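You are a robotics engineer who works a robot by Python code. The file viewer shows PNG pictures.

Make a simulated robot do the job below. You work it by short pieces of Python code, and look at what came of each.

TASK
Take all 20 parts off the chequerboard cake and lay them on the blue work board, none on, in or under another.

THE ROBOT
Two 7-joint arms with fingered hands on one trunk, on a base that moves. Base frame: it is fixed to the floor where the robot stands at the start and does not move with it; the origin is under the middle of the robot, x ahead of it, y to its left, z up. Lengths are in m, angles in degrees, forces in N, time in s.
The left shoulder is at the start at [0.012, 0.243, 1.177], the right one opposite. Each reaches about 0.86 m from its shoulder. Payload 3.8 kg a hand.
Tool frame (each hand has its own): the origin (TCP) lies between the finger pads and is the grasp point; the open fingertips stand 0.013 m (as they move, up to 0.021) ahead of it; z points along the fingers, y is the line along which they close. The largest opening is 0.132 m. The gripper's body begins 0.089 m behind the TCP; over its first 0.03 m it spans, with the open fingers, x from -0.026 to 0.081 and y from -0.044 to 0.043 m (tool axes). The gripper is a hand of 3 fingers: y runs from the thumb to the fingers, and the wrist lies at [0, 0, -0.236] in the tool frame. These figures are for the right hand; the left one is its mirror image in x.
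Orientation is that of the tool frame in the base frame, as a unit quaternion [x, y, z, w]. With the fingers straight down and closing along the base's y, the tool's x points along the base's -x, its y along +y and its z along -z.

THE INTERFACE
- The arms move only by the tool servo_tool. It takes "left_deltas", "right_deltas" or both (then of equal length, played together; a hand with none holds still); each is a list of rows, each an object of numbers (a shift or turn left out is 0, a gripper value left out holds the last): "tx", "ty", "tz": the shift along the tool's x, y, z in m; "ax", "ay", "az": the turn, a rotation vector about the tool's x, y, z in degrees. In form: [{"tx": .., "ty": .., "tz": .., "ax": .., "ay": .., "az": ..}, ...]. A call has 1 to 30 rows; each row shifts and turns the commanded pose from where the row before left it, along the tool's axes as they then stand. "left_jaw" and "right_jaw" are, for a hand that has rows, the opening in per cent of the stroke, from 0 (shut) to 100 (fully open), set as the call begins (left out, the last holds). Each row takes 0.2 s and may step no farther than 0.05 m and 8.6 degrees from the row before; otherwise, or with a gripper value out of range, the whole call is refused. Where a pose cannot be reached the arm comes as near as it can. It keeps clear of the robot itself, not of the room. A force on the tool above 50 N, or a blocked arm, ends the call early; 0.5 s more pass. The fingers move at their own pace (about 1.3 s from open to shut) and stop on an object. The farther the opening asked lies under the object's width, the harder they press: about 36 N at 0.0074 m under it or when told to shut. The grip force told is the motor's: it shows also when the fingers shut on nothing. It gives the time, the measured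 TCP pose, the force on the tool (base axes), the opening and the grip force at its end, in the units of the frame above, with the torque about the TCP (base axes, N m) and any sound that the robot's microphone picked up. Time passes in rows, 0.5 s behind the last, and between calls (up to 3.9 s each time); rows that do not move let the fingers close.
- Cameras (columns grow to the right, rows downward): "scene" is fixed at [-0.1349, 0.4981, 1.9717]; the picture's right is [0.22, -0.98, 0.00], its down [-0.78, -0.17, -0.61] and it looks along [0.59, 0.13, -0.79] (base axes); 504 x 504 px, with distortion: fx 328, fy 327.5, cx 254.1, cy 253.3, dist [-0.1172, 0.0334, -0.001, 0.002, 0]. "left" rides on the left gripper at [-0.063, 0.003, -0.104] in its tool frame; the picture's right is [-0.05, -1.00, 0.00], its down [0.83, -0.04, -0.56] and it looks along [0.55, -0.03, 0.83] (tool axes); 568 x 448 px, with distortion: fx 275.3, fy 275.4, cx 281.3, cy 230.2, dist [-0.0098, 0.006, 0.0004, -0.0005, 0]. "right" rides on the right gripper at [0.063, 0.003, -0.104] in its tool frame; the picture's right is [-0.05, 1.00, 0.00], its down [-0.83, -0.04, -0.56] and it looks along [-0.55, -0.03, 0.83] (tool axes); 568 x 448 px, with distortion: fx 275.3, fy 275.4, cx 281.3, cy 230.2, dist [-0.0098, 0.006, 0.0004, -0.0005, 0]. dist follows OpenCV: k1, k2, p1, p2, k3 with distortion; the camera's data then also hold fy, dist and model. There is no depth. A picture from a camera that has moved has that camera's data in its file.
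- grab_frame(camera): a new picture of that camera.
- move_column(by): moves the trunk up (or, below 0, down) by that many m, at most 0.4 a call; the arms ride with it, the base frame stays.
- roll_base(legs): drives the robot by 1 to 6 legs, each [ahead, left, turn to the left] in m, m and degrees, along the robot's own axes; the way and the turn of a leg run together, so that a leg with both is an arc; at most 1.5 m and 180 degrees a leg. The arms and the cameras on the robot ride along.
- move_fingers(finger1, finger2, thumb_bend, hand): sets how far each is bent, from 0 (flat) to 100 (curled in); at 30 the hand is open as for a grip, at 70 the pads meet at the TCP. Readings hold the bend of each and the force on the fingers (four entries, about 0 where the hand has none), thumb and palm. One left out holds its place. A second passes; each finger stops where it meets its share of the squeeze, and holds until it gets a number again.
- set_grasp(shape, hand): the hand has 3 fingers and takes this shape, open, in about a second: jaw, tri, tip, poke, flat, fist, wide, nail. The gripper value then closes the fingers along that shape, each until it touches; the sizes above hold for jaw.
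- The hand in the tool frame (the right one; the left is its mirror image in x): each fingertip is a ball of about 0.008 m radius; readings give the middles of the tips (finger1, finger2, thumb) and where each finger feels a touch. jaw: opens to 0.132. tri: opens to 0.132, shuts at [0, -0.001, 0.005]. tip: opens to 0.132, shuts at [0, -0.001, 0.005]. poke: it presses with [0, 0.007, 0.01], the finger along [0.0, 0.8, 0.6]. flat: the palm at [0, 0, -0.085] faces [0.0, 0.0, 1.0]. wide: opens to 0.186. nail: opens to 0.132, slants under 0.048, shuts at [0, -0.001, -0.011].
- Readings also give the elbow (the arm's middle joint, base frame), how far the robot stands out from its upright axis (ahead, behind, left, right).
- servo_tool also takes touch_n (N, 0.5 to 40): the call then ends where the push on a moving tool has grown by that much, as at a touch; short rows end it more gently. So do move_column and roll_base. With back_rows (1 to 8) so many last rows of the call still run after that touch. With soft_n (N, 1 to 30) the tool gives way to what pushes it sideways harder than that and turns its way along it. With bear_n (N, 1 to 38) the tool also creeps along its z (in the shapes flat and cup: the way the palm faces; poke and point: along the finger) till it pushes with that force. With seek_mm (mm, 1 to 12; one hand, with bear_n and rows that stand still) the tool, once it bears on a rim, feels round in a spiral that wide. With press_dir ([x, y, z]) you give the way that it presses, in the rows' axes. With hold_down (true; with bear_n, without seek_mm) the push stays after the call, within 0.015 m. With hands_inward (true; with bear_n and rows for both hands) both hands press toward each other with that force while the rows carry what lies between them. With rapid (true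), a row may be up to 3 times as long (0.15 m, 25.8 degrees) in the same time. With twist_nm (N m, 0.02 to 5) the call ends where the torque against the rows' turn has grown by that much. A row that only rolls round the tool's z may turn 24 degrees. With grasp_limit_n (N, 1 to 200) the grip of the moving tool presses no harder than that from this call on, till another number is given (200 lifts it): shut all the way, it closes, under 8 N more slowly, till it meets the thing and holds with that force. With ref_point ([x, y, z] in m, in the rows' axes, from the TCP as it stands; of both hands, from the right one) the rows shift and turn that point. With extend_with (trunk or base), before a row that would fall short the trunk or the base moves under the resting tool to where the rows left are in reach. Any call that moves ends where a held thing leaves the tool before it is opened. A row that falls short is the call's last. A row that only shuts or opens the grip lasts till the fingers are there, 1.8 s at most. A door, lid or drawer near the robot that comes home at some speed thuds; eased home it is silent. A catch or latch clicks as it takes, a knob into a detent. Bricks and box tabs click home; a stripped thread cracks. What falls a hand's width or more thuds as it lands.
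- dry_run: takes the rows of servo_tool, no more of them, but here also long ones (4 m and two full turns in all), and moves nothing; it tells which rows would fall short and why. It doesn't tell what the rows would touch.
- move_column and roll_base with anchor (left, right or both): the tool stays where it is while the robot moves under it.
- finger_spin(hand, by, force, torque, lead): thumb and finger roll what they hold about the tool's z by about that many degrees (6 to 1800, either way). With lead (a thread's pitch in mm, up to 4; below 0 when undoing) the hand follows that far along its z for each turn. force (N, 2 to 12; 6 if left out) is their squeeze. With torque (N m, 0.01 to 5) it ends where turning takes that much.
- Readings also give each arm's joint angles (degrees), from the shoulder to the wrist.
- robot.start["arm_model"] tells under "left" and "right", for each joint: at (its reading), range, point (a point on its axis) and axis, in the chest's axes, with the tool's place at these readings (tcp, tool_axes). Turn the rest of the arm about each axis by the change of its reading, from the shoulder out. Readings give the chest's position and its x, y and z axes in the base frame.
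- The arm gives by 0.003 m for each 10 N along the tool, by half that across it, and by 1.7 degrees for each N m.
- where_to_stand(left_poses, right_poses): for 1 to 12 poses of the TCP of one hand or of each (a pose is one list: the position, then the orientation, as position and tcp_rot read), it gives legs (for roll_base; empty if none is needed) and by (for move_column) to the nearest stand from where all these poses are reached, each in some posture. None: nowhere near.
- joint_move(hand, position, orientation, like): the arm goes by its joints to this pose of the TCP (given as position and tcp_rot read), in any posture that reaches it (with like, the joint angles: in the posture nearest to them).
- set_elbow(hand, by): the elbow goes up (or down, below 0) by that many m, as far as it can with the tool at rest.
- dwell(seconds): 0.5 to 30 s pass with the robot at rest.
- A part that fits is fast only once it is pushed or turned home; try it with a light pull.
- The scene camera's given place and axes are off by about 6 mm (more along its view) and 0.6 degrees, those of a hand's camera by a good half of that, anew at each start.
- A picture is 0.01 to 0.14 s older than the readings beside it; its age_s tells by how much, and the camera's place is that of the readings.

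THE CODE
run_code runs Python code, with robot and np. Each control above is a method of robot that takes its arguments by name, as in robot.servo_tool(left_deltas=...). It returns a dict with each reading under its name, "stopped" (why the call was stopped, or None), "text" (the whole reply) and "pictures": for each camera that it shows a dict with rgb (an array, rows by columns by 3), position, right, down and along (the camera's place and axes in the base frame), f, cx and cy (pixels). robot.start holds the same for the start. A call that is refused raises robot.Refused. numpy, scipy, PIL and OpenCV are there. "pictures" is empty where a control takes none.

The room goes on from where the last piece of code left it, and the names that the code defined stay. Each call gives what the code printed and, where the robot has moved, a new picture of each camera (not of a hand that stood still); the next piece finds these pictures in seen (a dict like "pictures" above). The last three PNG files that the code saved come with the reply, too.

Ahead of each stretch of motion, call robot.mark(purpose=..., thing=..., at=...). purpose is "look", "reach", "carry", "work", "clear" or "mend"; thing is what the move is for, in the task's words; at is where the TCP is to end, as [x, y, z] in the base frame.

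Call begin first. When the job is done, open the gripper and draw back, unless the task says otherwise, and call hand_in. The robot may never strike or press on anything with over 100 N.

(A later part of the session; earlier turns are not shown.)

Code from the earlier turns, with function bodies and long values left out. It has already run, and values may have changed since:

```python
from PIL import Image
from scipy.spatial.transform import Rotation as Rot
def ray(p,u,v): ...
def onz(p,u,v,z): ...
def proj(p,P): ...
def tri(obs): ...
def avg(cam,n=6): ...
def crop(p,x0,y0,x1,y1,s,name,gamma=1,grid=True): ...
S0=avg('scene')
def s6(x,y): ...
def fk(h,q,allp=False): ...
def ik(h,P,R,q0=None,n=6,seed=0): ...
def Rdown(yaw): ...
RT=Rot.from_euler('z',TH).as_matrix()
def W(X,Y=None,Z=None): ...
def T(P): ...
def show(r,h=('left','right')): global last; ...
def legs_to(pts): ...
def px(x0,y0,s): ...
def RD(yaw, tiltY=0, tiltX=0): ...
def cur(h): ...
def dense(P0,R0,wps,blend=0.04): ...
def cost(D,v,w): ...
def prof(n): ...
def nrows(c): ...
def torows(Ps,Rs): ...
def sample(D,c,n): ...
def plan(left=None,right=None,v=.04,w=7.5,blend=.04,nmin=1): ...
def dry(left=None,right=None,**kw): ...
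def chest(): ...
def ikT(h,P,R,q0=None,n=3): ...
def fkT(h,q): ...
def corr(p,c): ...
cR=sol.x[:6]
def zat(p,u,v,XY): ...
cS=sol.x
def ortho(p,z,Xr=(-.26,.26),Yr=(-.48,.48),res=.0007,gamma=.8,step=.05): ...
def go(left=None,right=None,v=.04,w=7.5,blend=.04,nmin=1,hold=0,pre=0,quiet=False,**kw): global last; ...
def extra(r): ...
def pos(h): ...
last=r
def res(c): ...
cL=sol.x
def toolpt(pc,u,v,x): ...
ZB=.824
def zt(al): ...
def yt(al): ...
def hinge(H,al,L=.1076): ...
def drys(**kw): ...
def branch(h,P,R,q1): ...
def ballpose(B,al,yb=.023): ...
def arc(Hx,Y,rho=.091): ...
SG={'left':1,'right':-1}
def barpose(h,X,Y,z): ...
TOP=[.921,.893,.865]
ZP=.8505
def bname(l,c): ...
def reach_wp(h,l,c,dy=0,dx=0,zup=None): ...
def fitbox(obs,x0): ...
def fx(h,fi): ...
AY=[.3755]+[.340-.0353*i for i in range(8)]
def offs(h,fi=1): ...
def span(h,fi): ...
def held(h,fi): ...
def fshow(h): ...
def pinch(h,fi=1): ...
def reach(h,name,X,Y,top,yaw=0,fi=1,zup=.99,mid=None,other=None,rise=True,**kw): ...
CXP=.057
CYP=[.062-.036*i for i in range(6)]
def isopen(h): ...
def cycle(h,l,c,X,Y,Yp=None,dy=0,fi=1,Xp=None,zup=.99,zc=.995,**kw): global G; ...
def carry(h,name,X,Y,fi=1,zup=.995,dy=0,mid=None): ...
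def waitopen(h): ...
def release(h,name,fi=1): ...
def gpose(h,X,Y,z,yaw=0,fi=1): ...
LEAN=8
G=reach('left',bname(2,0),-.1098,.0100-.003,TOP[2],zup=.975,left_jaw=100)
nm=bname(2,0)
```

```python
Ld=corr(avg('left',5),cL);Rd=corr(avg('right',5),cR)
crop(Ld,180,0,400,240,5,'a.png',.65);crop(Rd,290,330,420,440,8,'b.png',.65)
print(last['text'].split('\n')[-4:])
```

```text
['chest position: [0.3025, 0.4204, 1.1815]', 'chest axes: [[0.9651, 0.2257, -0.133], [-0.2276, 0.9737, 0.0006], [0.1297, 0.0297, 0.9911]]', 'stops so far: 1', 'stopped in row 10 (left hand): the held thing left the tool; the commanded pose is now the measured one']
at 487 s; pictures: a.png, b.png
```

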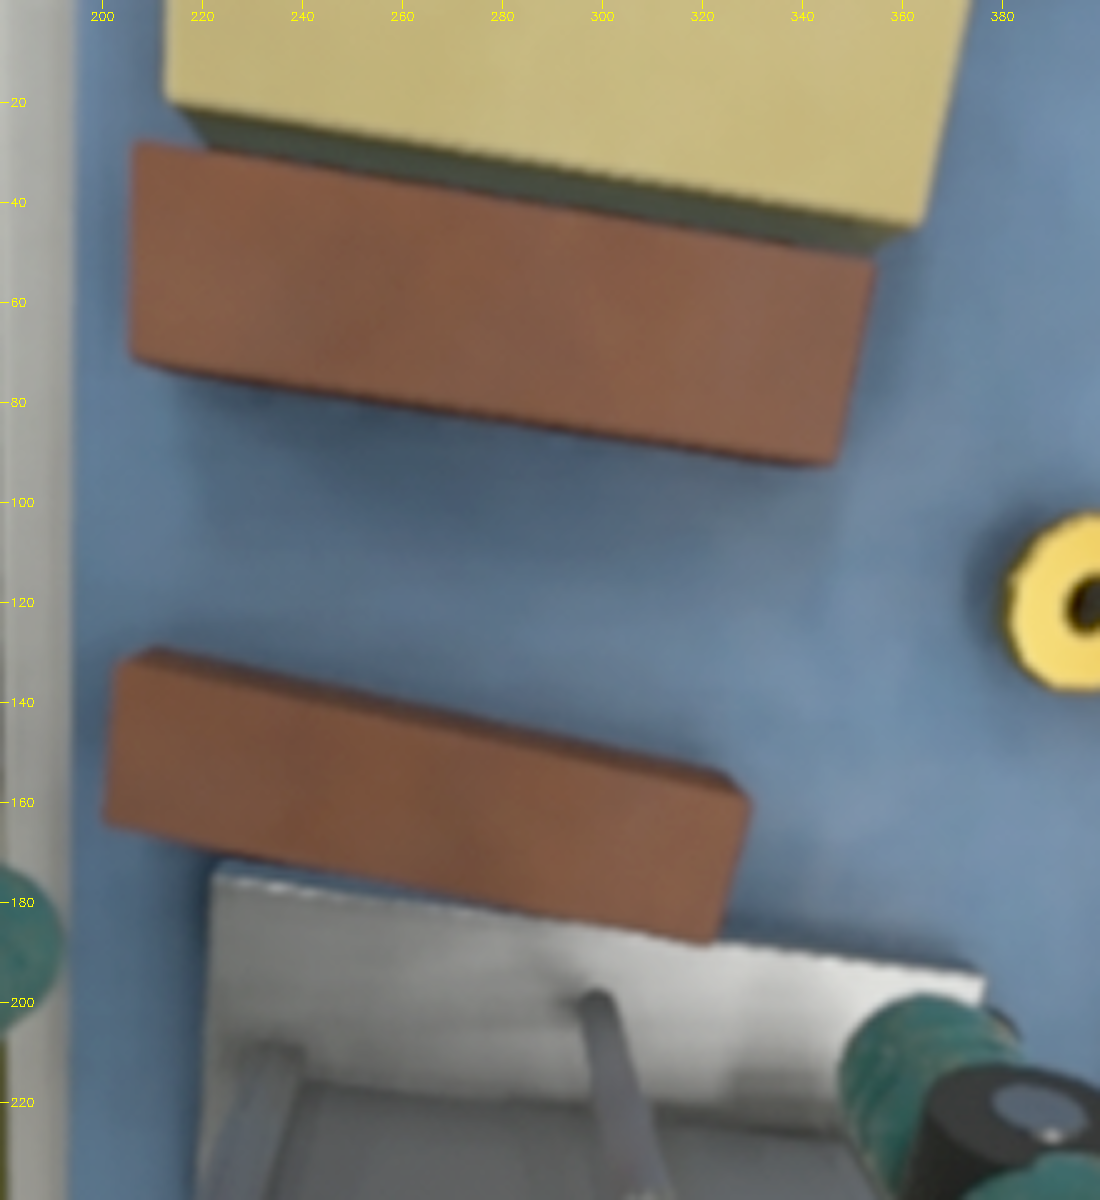

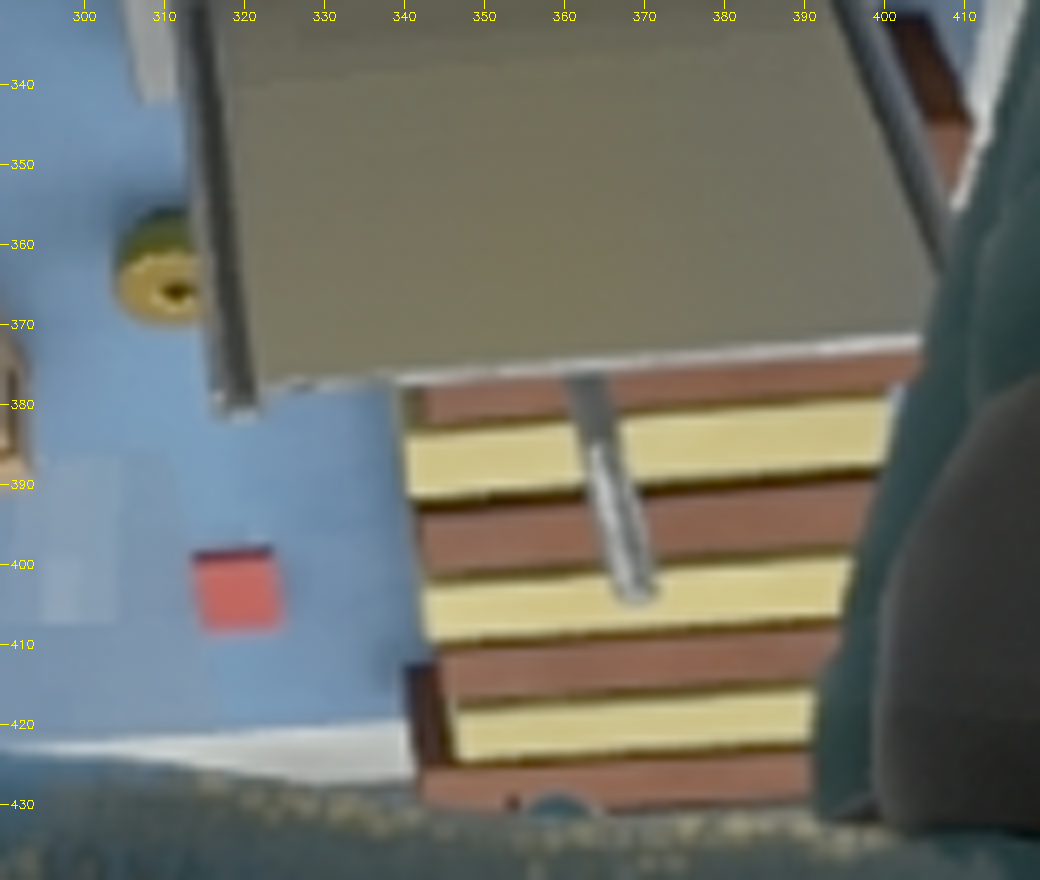

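```python
kd=px(180,0,5)
xb,e=fitbox([(Ld,(-1,1,1),kd(113,664)),(Ld,(1,1,1),kd(753,798)),(Ld,(1,-1,1),kd(715,947)),(Ld,(-1,-1,1),kd(103,822)),(Ld,(-1,1,-1),kd(155,646)),(Ld,(1,1,-1),kd(728,771))],[-.15,.09,.84,0,0,0]);print(xb,e)
for q in [(113,664),(753,798),(715,947),(103,822),(130,140),(878,260),(835,467),(130,360)]: print(T(onz(Ld,*kd(*q),.852)))
for q in [(212,872),(985,977)]: print('base',T(onz(Ld,*kd(*q),.837)))
print('edge',T(onz(Ld,*kd(75,700),ZB)))
```

```text
[-0.1458  0.0879  0.8364 -1.2103 -0.9287 -3.2049] 0.6530508390583456
[-0.199   0.1048  0.852 ]
[-0.0916  0.0988  0.852 ]
[-0.0924  0.0722  0.852 ]
[-0.2     0.0789  0.852 ]
[-0.1985  0.1753  0.852 ]
[-0.0907  0.1773  0.852 ]
[-0.0902  0.1499  0.852 ]
[-0.1977  0.1483  0.852 ]
base [-0.1837  0.0688  0.837 ]
base [-0.0364  0.0696  0.837 ]
edge [-0.2123  0.0935  0.824 ]
at 487 s; pictures: none, as the robot has not moved
```

```python
LEAN=0
robot.mark(purpose='reach',thing=bname(2,1),at=list(W(gpose('left',-.111,-.019,.8625)[0])))
r=go(left=[gpose('left',-.111,-.019,.985)+(.03,),gpose('left',-.111,-.019,.945)],v=.03,left_jaw=97);fshow('left');waitopen('left')
Lc=corr(avg('left',3),cL);Image.fromarray(ortho(Lc,TOP[2],(-.2,-.02),(-.14,.04),.0002,step=.01)).save('a.png')
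```

```text
t 488.7 stopped None
left T [-0.1094 -0.0257  0.944 ] F [-1.0, 0.7, -0.4] tq [-0.03, -0.01, 0.0] gap 0.1269 gf 0.1 q [93.5, 22.1, -72.3, 93.5, -92.6, 90.5, 95.3]
   ff [0.0, 0.1, 0.1, 0.0, 0.0, 0.0] [[-0.0119, 0.0725, 0.0056], [0.0124, 0.0723, 0.0051], [0.0004, -0.073, 0.0048]] [31.0, 31.0, 32.0]
at 489 s; pictures: scene, left, a.png
```

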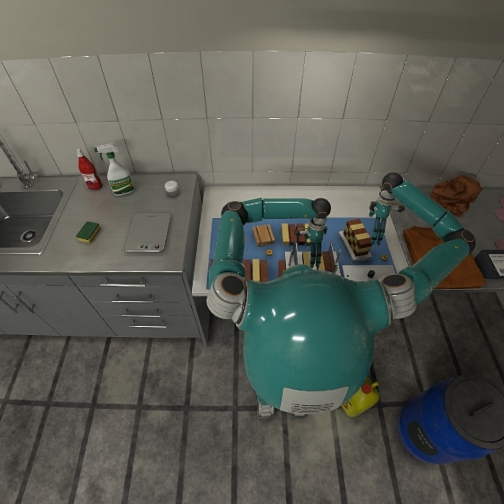

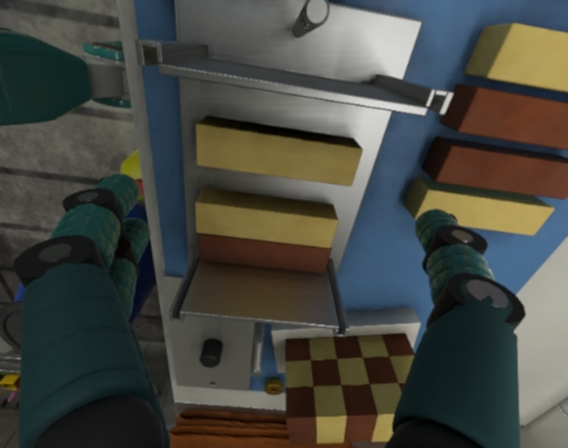

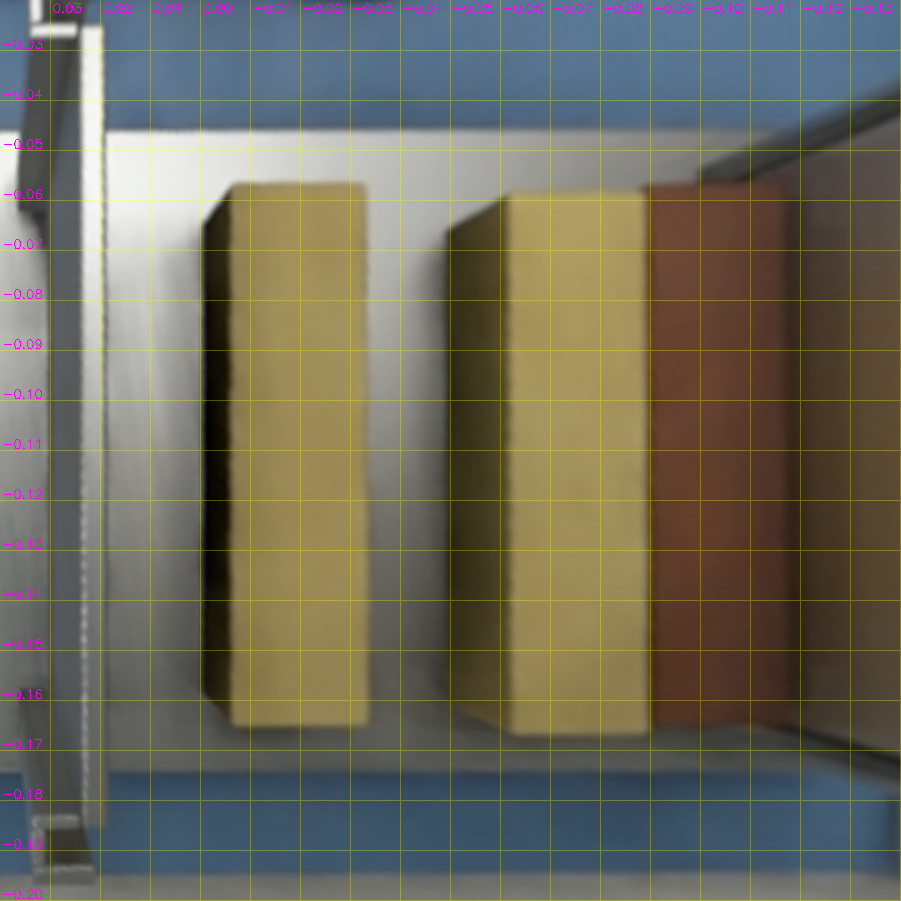

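```python
nm=bname(2,1)
r=go(left=[gpose('left',-.111,-.0197,.8625)],v=.02,left_jaw=100);fshow('left');assert np.linalg.norm(r['left_force'])<4
pinch('left',1);print(last.get('left_touch'))
p=pos('left')
robot.mark(purpose='carry',thing=nm,at=list(W(gpose('left',-.149,.1265,ZP)[0])))
r=go(left=[((p[0],p[1],.965),cur('left')[1])],v=.022);fshow('left');print(last.get('left_touch'))
```

```text
t 490.3 stopped None
left T [-0.1116 -0.0267  0.8632] F [-0.2, 0.9, 0.1] tq [0.0, -0.01, 0.03] gap 0.1313 gf 0.2 q [86.9, 19.3, -78.7, 91.4, -100.5, 84.0, 95.0]
   ff [0.0, 0.0, 0.0, 0.0, 0.0, 0.0] [[-0.0117, 0.0744, 0.0043], [0.0115, 0.074, 0.0047], [0.0, -0.0746, 0.0039]] [30.0, 30.0, 30.0]
t 491.6 stopped None
left T [-0.1109 -0.0254  0.865 ] F [1.9, 0.0, 2.6] tq [0.06, -0.17, 0.02] gap 0.1085 gf 11.2 q [87.0, 19.4, -78.6, 91.6, -100.6, 84.0, 95.2]
   ff [10.1, 0.0, 0.0, 0.0, 11.4, 0.0] [[-0.0116, 0.0656, 0.0083], [0.0115, 0.074, 0.0047], [-0.0003, -0.0569, 0.0116]] [34.0, 30.0, 31.0]
[[-0.0108, 0.0604, -0.001], None, [-0.0004, -0.0485, -0.0026]]
t 493.5 stopped None
left T [-0.1082 -0.0238  0.9638] F [-0.2, -0.3, 0.3] tq [-0.03, 0.01, 0.02] gap 0.109 gf 11.8 q [95.0, 22.7, -71.1, 94.2, -91.4, 91.7, 95.8]
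   ff [11.9, 0.0, 0.1, 0.0, 11.7, 0.0] [[-0.012, 0.0696, 0.0065], [0.0115, 0.074, 0.0047], [0.0, -0.0553, 0.012]] [33.0, 30.0, 30.0]
[[-0.0104, 0.062, -0.0034], None, [-0.0008, -0.0465, -0.0041]]
at 493 s; pictures: scene, left
```

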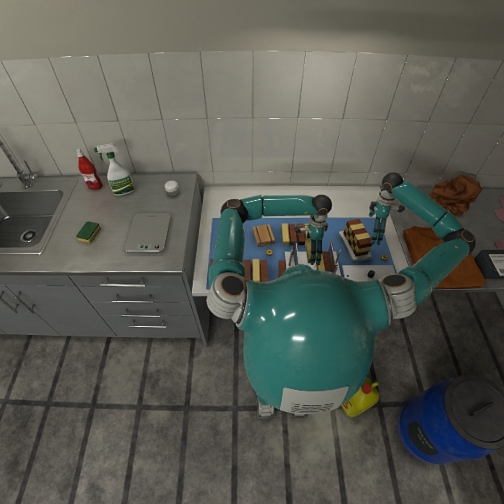

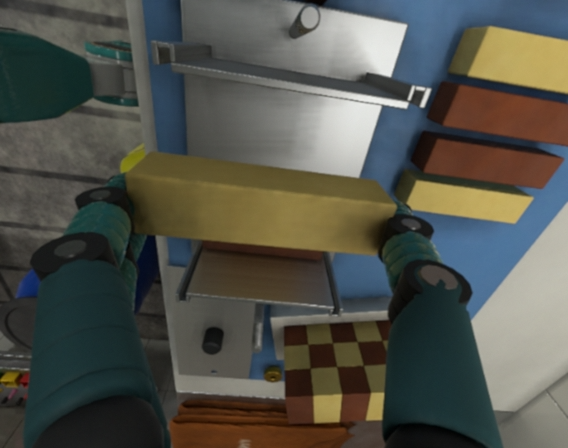

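```python
p=pos('left');o0=offs('left',1);Yg=.1265
r=go(left=[((p[0],p[1],.997),cur('left')[1],.028),gpose('left',-.15+o0,Yg,.99)+(.05,),gpose('left',-.15+o0,Yg,.886)],v=.025);fshow('left');print(last.get('left_touch'))
Lc=corr(avg('left',3),cL);Image.fromarray(ortho(Lc,.852,(-.23,-.06),(.04,.21),.0002,step=.01)).save('a.png')
xb,e=fitbox([(Lc,(-1,1,-1),(149,152)),(Lc,(1,1,-1),(377,181)),(Lc,(1,1,1),(397,203)),(Lc,(1,-1,1),(381,252))],[-.15,.126,.87,0,0,0]);print(xb,e)
```

```text
t 496.4 stopped None
left T [-0.1451  0.1196  0.8863] F [0.5, -0.2, 0.1] tq [0.0, 0.0, 0.02] gap 0.1086 gf 11.8 q [79.3, 44.7, -74.1, 119.5, -100.8, 87.3, 96.2]
   ff [11.8, 0.0, 0.0, 0.1, 11.7, 0.0] [[-0.012, 0.0696, 0.0065], [0.0115, 0.074, 0.0047], [0.0, -0.0553, 0.012]] [33.0, 30.0, 30.0]
[[-0.0118, 0.0621, -0.003], None, [-0.0013, -0.0471, -0.0037]]
[-0.1519  0.1234  0.8744 -2.7505  5.5621 -0.4129] 2.2723382039629816
at 496 s; pictures: scene, left, a.png
```

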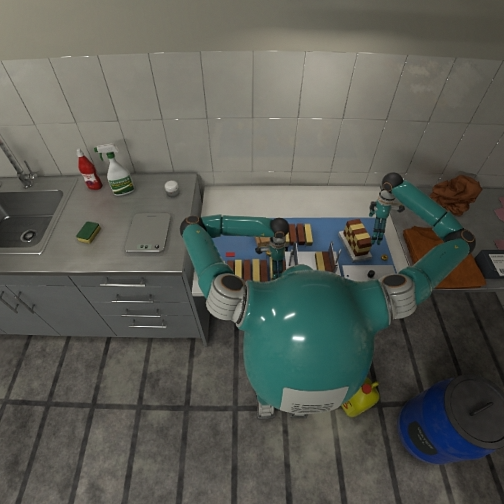

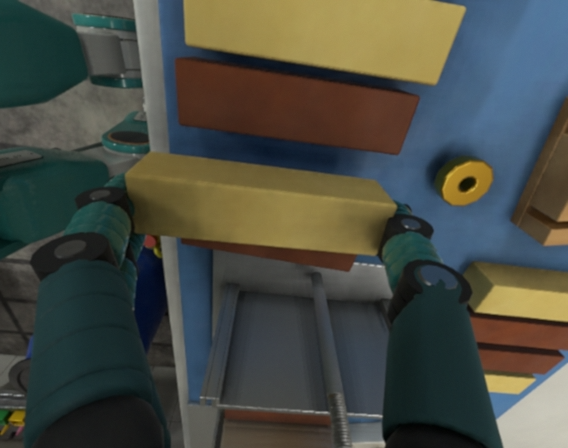

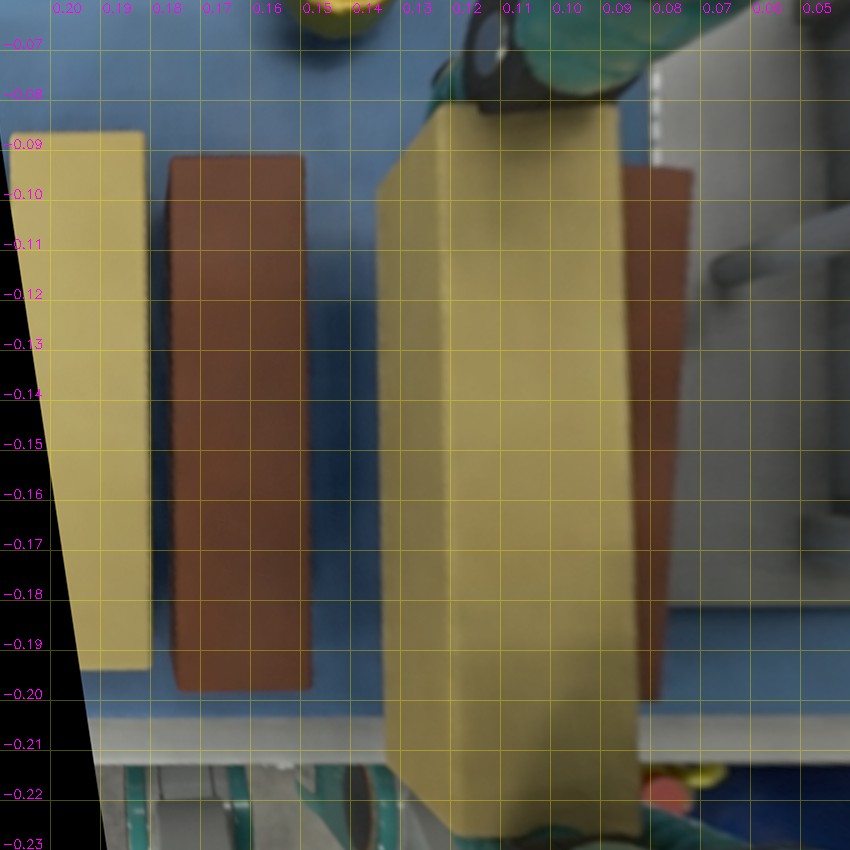

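```python
r=go(left=[gpose('left',-.1485+o0,.128,.868)+(.005,),gpose('left',-.1485+o0,.128,ZP-.007)],v=.005,touch_n=2)
assert r['stopped'] and -.005<pos('left')[2]-ZP<.008
release('left',nm)
```

```text
t 498.8 stopped stopped in row 10 (left hand): the force on the tool changed by as much as was asked; the commanded pose now lies on the row's line, as far along as the tool got
left T [-0.1395  0.1229  0.852 ] F [0.3, 0.5, -0.2] tq [0.02, -0.03, 0.0] gap 0.1086 gf 11.9 q [75.9, 44.0, -76.3, 116.9, -105.2, 84.5, 94.0]
t 500.1 stopped None
left T [-0.1395  0.1228  0.8519] F [0.0, 0.1, 0.0] tq [0.03, 0.01, 0.0] gap 0.1157 gf 2.6 q [75.9, 44.0, -76.3, 116.8, -105.0, 84.4, 93.9]
   ff [0.1, 0.0, 0.0, 0.1, 0.0, 0.0] [[-0.0113, 0.0634, 0.0068], [0.0117, 0.0629, 0.0067], [0.0, -0.062, 0.006]] [36.0, 37.0, 36.0]
t 500.7 stopped None
left T [-0.1395  0.1228  0.852 ] F [-0.6, -0.2, 0.2] tq [0.01, 0.0, 0.0] gap 0.1261 gf 0.0 q [75.9, 44.0, -76.2, 116.8, -105.0, 84.4, 93.9]
   ff [0.1, 0.0, 0.0, 0.0, 0.0, 0.0] [[-0.0126, 0.0724, 0.0049], [0.0117, 0.0721, 0.0053], [0.0002, -0.073, 0.0035]] [31.0, 31.0, 32.0]
at 501 s; pictures: scene, left
```

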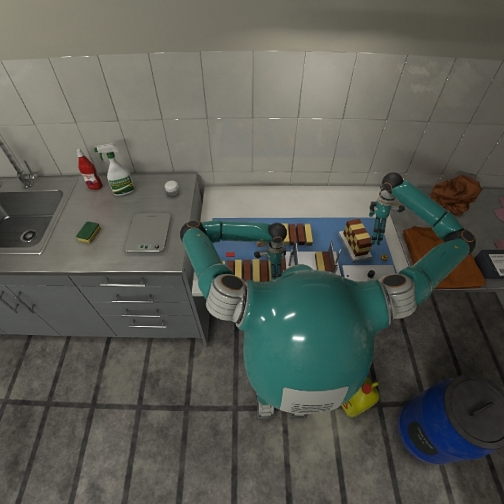

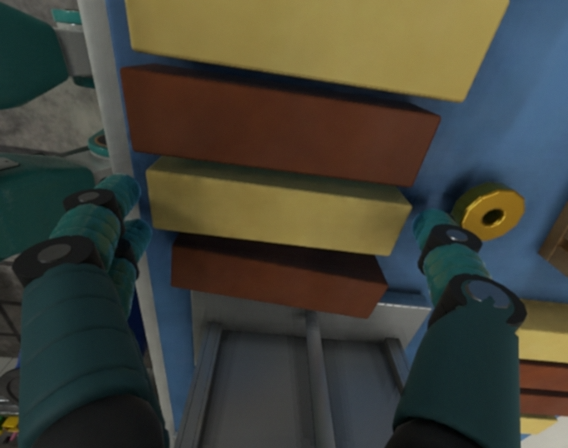

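```python
p=pos('left');nm=bname(2,3)
G=reach('right',nm,-.1105,-.0755+.001,TOP[2]-.001,zup=.985,rise=False,other={'left':[((p[0],p[1],1.0),cur('left')[1],.06),((-.09,.30,1.09),RD(182))],'left_jaw':100},right_jaw=100)
pinch('right',1);print(last.get('right_touch'))
p=pos('right')
robot.mark(purpose='carry',thing=nm,at=list(W(gpose('right',CXP,CYP[4],ZP)[0])))
r=go(right=[((p[0],p[1]+.004,p[2]+.012),cur('right')[1],.01),((p[0],p[1]+.005,.93),cur('right')[1])],v=.018);fshow('right');print(last.get('right_touch'))
Image.fromarray(G['rgb']).save('g.png')
```

```text
t 503.8 stopped None
left T [-0.0901  0.3     1.0912] F [-0.2, -0.2, -1.1] tq [-0.02, 0.0, -0.04] gap 0.1314 gf 0.1 q [87.7, 76.3, -54.6, 112.2, -74.3, 102.5, 60.4]
right T [-0.1102 -0.0669  0.8629] F [0.8, -0.4, 0.5] tq [-0.03, 0.01, -0.01] gap 0.1317 gf 0.1 q [68.1, 47.1, -64.5, 114.5, 73.9, -91.7, -95.9]
   ff [0.0, 0.1, 0.0, 0.0, 0.0, 0.0] [[0.0119, 0.074, 0.006], [-0.0117, 0.0737, 0.0046], [-0.0002, -0.0753, 0.0036]] [30.0, 30.0, 30.0]
t 505.0 stopped None
right T [-0.1092 -0.0675  0.8656] F [0.9, 0.4, 1.6] tq [0.01, -0.18, -0.02] gap 0.1087 gf 10.5 q [68.2, 47.1, -64.4, 114.7, 73.7, -91.7, -95.7]
   ff [10.0, 0.0, 0.0, 0.0, 10.9, 0.1] [[0.0111, 0.0669, 0.0065], [-0.0117, 0.0737, 0.0046], [-0.0003, -0.0559, 0.0109]] [34.0, 30.0, 31.0]
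[[0.0109, 0.0608, 0.0001], None, [0.0014, -0.0498, -0.0015]]
t 506.6 stopped None
right T [-0.1089 -0.0637  0.9277] F [0.9, 0.5, -0.9] tq [0.04, 0.04, -0.03] gap 0.108 gf 10.5 q [74.0, 48.3, -59.7, 116.4, 81.9, -97.1, -93.7]
   ff [10.6, 0.1, 0.0, 0.0, 10.4, 0.0] [[0.0125, 0.0677, 0.0075], [-0.0117, 0.0737, 0.0046], [-0.0005, -0.055, 0.0102]] [33.0, 30.0, 32.0]
[[0.0118, 0.0616, -0.0013], None, [0.0013, -0.0478, 0.0002]]
at 507 s; pictures: scene, right, left, g.png
```

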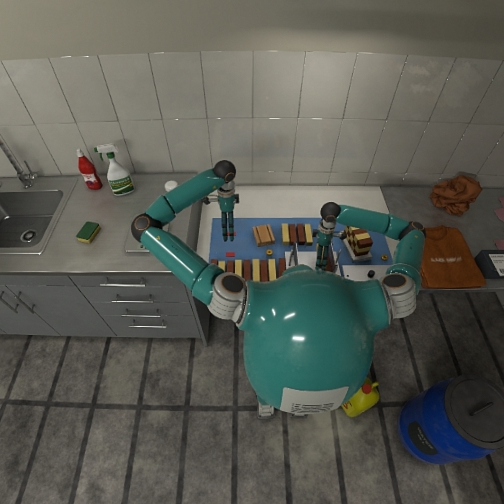

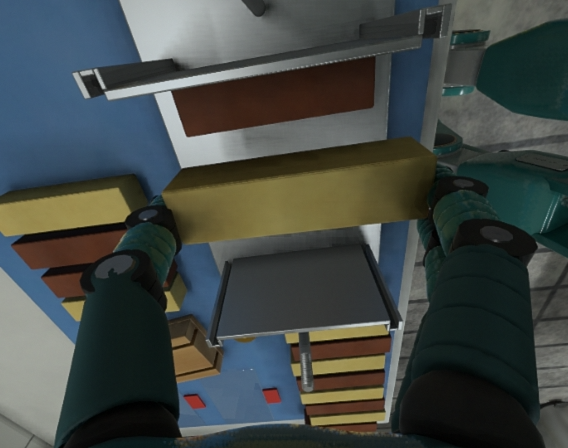

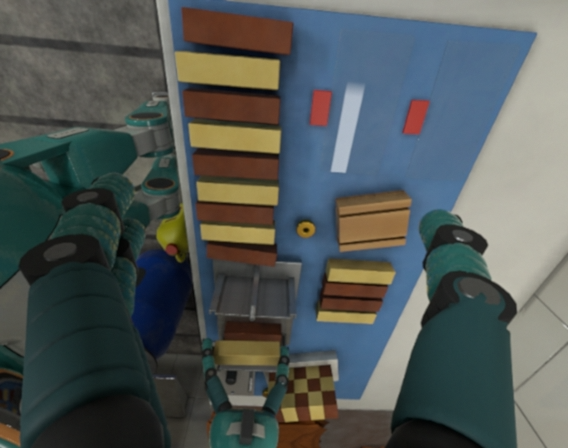

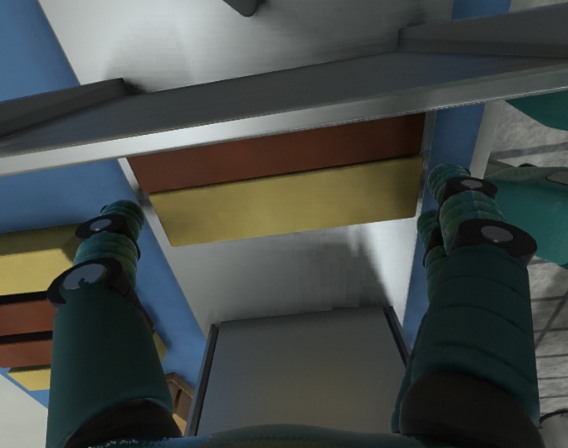

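```python
Rq=corr(avg('right',3),cR)
for q in [(186,137),(373,105)]: print(T(onz(Rq,*q,TOP[2])))
for q in [(150,194),(421,157)]: print(T(onz(G,*q,TOP[2])))
def lowcarry(h,X,Y,z=.93):
    o0=offs(h,1)
    r=go(**{h:[gpose(h,X+o0,Y,z)+(.035,),gpose(h,X+o0,Y,ZP+.012)]},v=.025);fshow(h);print(last.get(h+'_touch'))
    assert not r['stopped'] and held(h,1)
    r=go(**{h:[gpose(h,X+offs(h,1),Y,ZP-.008)]},v=.004,touch_n=2)
    assert r['stopped'] and -.006<pos(h)[2]-ZP<.011
lowcarry('right',CXP,CYP[4]);release('right',nm)
```

```text
[-0.054  -0.0897  0.865 ]
[-0.1636 -0.0916  0.865 ]
[-0.0572 -0.0891  0.865 ]
[-0.1644 -0.0892  0.865 ]
t 509.2 stopped None
right T [ 0.0646 -0.0747  0.8627] F [0.7, 0.4, -0.2] tq [0.02, 0.03, 0.01] gap 0.1079 gf 10.2 q [77.5, 33.9, -63.3, 67.9, 75.6, -88.4, -127.1]
   ff [10.5, 0.1, 0.1, 0.1, 10.3, 0.0] [[0.0125, 0.0677, 0.0075], [-0.0117, 0.0737, 0.0046], [0.0002, -0.0545, 0.0106]] [33.0, 30.0, 32.0]
[[0.0109, 0.0613, -0.0011], None, [0.0015, -0.0485, 0.0019]]
t 510.8 stopped stopped in row 5 (right hand): the force on the tool changed by as much as was asked; the commanded pose now lies on the row's line, as far along as the tool got
right T [ 0.063  -0.0755  0.8505] F [0.2, 0.3, 0.1] tq [0.01, -0.04, 0.03] gap 0.1079 gf 10.8 q [76.3, 33.7, -63.5, 67.8, 74.9, -87.1, -127.3]
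t 511.8 stopped None
right T [ 0.0632 -0.0754  0.8503] F [0.1, 0.3, -0.2] tq [0.01, -0.02, 0.0] gap 0.1275 gf 0.0 q [76.3, 33.7, -63.5, 67.6, 75.0, -87.1, -127.4]
   ff [0.0, 0.0, 0.0, 0.0, 0.1, 0.1] [[0.0119, 0.0725, 0.0065], [-0.0115, 0.0708, 0.0061], [0.0006, -0.0731, 0.0042]] [31.0, 32.0, 32.0]
at 512 s; pictures: scene, right
```

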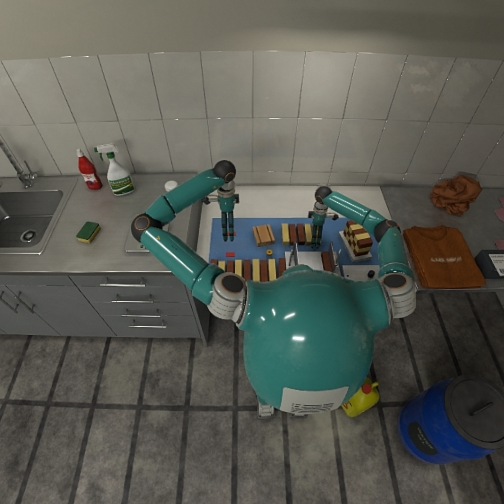

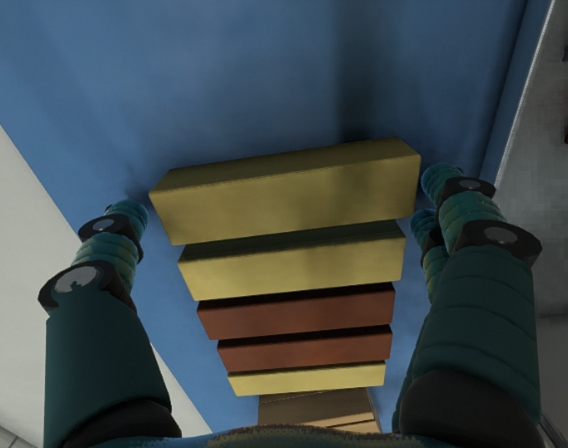

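```python
LEAN=6;nm=bname(2,4)
G=reach('right',nm,-.1098,-.102,TOP[2]-.001,zup=.97,right_jaw=100)
pinch('right',1);print(last.get('right_touch'))
p=pos('right')
robot.mark(purpose='carry',thing=nm,at=list(W(gpose('right',CXP,CYP[5],ZP)[0])))
r=go(right=[((p[0],p[1]+.011,p[2]+.007),cur('right')[1],.008),((p[0],p[1]+.016,.925),cur('right')[1])],v=.014);fshow('right');print(last.get('right_touch'))
```

```text
t 514.6 stopped None
right T [-0.109  -0.092   0.8618] F [0.2, 0.8, -0.4] tq [0.02, 0.01, 0.0] gap 0.1313 gf 0.2 q [73.6, 49.4, -72.0, 114.4, 75.5, -91.1, -94.7]
   ff [0.1, 0.0, 0.0, 0.1, 0.1, 0.1] [[0.0115, 0.0743, 0.0046], [-0.0122, 0.0728, 0.005], [-0.0002, -0.0751, 0.0038]] [30.0, 30.0, 30.0]
t 515.9 stopped None
right T [-0.1085 -0.0916  0.8628] F [0.6, 0.2, 1.8] tq [0.04, -0.12, 0.01] gap 0.1084 gf 10.2 q [73.6, 49.4, -71.9, 114.6, 75.4, -91.1, -94.5]
   ff [10.0, 0.0, 0.1, 0.0, 10.4, 0.0] [[0.0114, 0.0663, 0.0081], [-0.0122, 0.0728, 0.005], [0.0004, -0.056, 0.0098]] [34.0, 30.0, 32.0]
[[0.011, 0.0602, -0.0022], None, [0.0007, -0.0493, 0.0009]]
t 517.7 stopped None
right T [-0.1092 -0.079   0.9245] F [0.2, -0.3, 0.1] tq [0.0, 0.02, 0.01] gap 0.1085 gf 11.0 q [79.5, 49.4, -67.4, 116.1, 83.1, -96.5, -92.3]
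   ff [10.8, 0.0, 0.1, 0.1, 10.5, 0.1] [[0.0119, 0.0685, 0.0068], [-0.0122, 0.0728, 0.005], [-0.0004, -0.0552, 0.0109]] [33.0, 30.0, 32.0]
[[0.0108, 0.0615, -0.0029], None, [0.0012, -0.0486, 0.0013]]
at 518 s; pictures: scene, right
```

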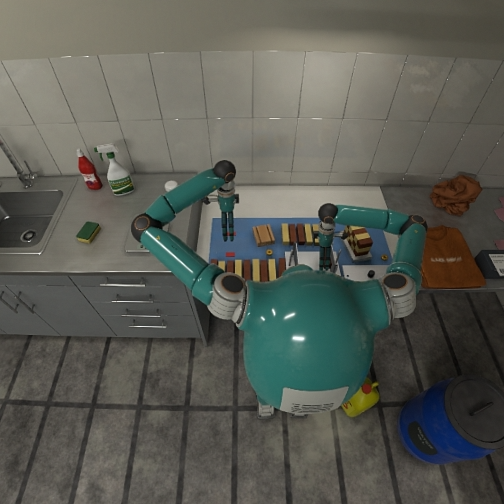

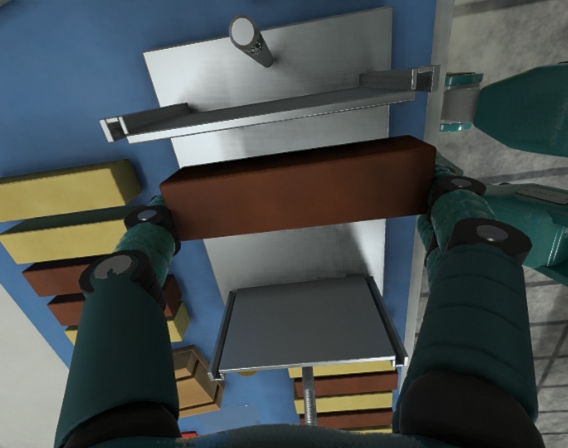

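```python
p=pos('right');o0=offs('right',1);Y=-.1145
r=go(right=[((p[0]+.04,p[1],.965),cur('right')[1],.03),gpose('right',CXP+o0,Y,.96)+(.035,),gpose('right',CXP+o0,Y,ZP+.012)],v=.025);fshow('right');print(last.get('right_touch'))
assert not r['stopped'] and held('right',1)
r=go(right=[gpose('right',CXP+offs('right',1),Y,ZP-.008)],v=.004,touch_n=2)
assert r['stopped'] and -.006<pos('right')[2]-ZP<.011
release('right',nm)
p=pos('right')
robot.mark(purpose='clear',thing=nm,at=list(W(-.06,-.26,1.09)))
r=go(right=[((p[0],p[1],1.0),cur('right')[1],.06),((-.06,-.26,1.09),RD(178))],right_jaw=100,v=.035);fshow('right')
```

```text
t 520.6 stopped None
right T [ 0.0625 -0.1091  0.8611] F [0.0, -0.7, -0.1] tq [0.0, 0.02, 0.0] gap 0.1084 gf 10.5 q [80.0, 36.8, -70.5, 69.1, 77.3, -88.2, -125.9]
   ff [10.7, 0.0, 0.0, 0.1, 10.8, 0.1] [[0.0119, 0.0685, 0.0068], [-0.0122, 0.0728, 0.005], [-0.0004, -0.0552, 0.0109]] [33.0, 30.0, 32.0]
[[0.0107, 0.0623, -0.0025], None, [0.0013, -0.0481, 0.0019]]
t 522.3 stopped stopped in row 6 (right hand): the force on the tool changed by as much as was asked; the commanded pose now lies on the row's line, as far along as the tool got
right T [ 0.0648 -0.1079  0.8502] F [0.0, -0.4, 0.1] tq [0.0, -0.03, 0.0] gap 0.1084 gf 11.0 q [79.4, 35.8, -70.8, 67.7, 76.5, -87.1, -126.7]
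t 523.3 stopped None
right T [ 0.0647 -0.1079  0.8501] F [0.0, 0.9, 1.0] tq [0.01, -0.02, 0.04] gap 0.1274 gf 0.0 q [79.4, 35.7, -70.8, 67.5, 76.6, -87.2, -126.9]
   ff [0.1, 0.1, 0.0, 0.0, 0.0, 0.0] [[0.0116, 0.0724, 0.0058], [-0.0125, 0.0716, 0.0052], [0.0002, -0.0726, 0.0038]] [31.0, 31.0, 32.0]
t 526.3 stopped None
right T [-0.0598 -0.2613  1.0899] F [0.3, -0.7, -1.3] tq [0.01, -0.02, 0.02] gap 0.1318 gf 0.0 q [83.1, 78.0, -51.9, 104.0, 101.9, -104.7, -130.7]
   ff [0.1, 0.1, 0.1, 0.1, 0.0, 0.0] [[0.0131, 0.0737, 0.0049], [-0.0123, 0.0744, 0.004], [-0.0003, -0.0749, 0.0042]] [30.0, 30.0, 30.0]
at 526 s; pictures: scene, right
```

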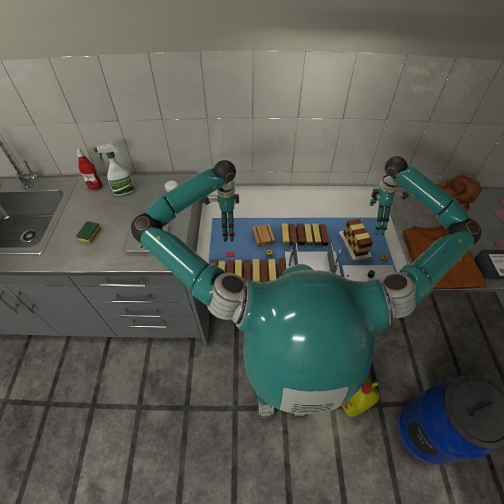

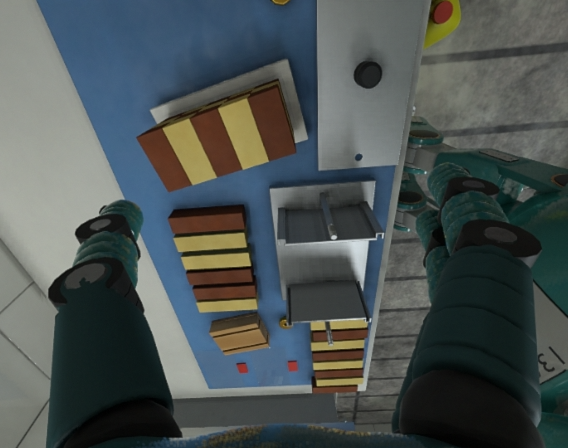

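```python
Lf=corr(avg('left',6),cL);Rf=corr(avg('right',6),cR);Sf=corr(avg('scene',6),cS)
Image.fromarray(ortho(Lf,ZB+.003,(-.25,.21),(-.2,.43),.0005,gamma=.7)).save('a.png')
Image.fromarray(ortho(Rf,ZB+.003,(-.25,.21),(-.43,.2),.0005,gamma=.7)).save('b.png')
Image.fromarray(np.vstack([ortho(corr(S0,cS),.825,res=.001),ortho(Sf,.825,res=.001)])).save('c.png')
```

```text
at 526 s; pictures: a.png, b.png, c.png
```

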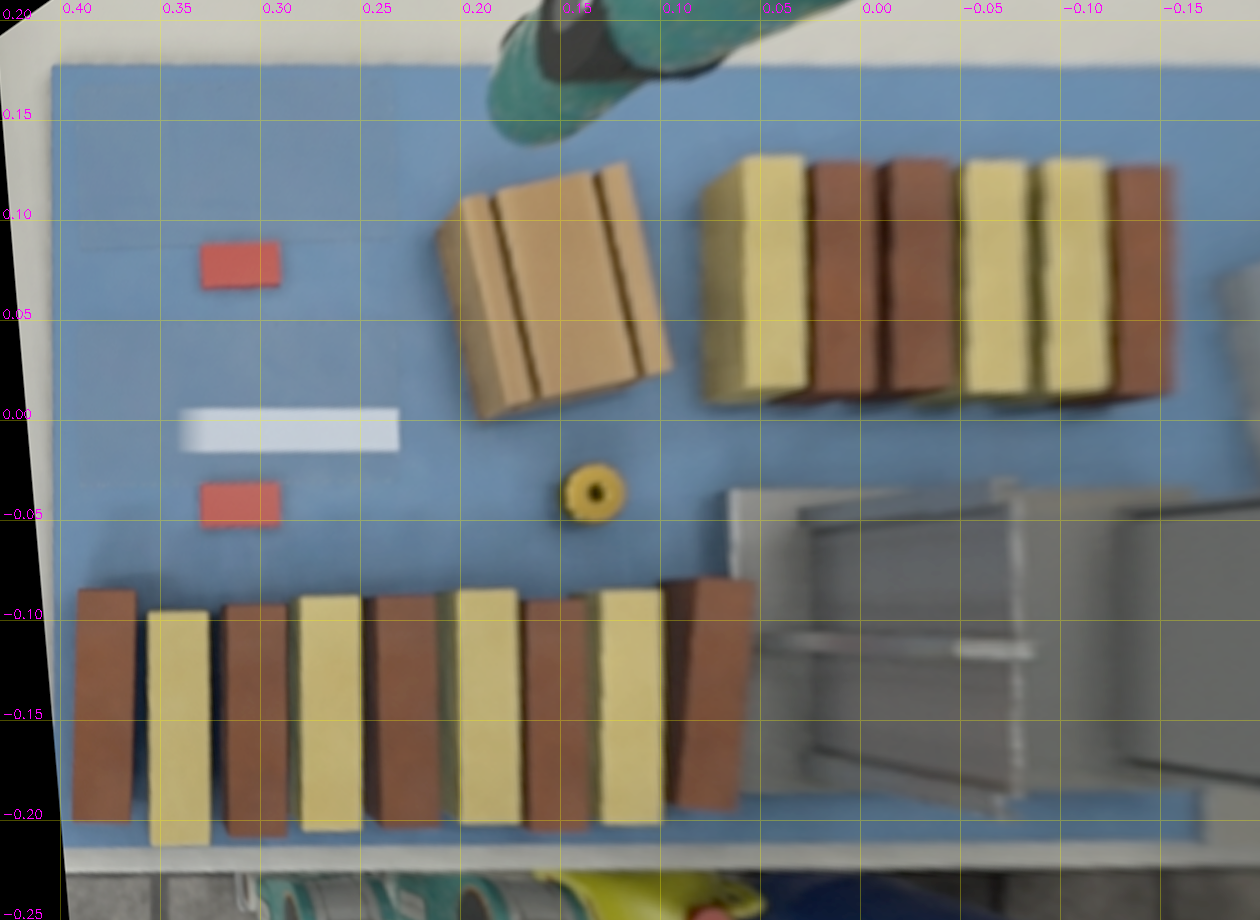

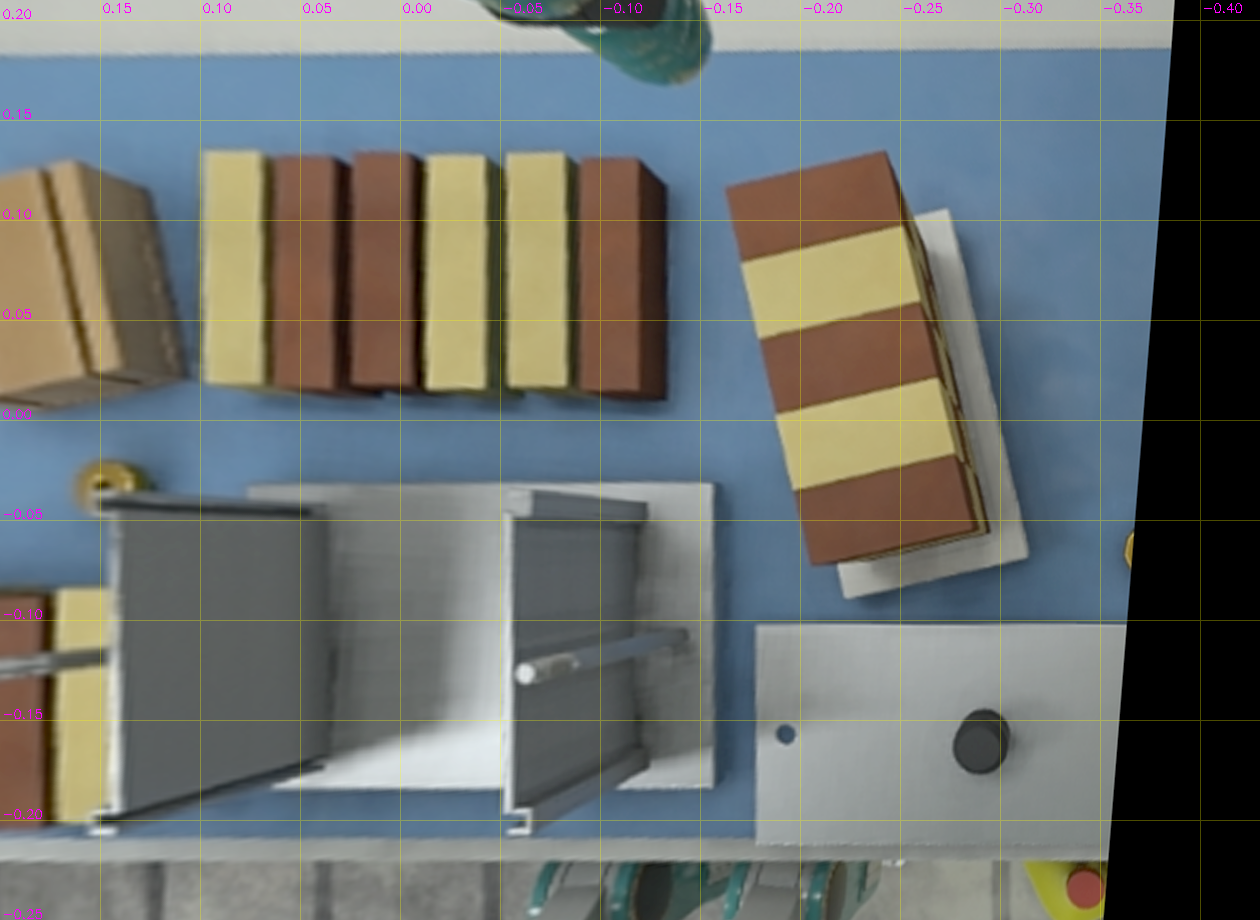

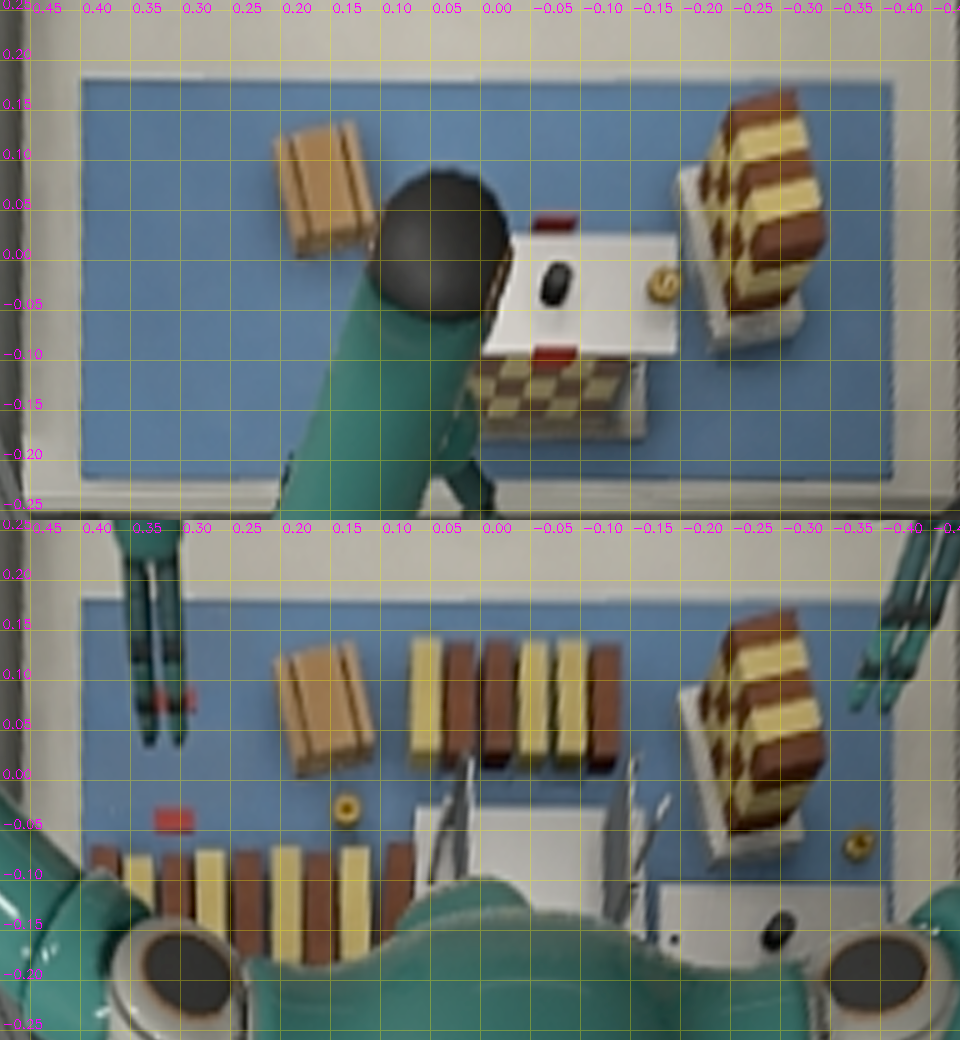

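```python
crop(Rf,360,120,440,220,10,'a.png',.7)
Image.fromarray(ortho(Rf,ZB+.002,(-.235,-.075),(-.26,-.12),.00015,gamma=.7,step=.01)).save('b.png')
crop(Sf,335,245,405,295,14,'c.png',.8)
```

```text
at 526 s; pictures: a.png, b.png, c.png
```

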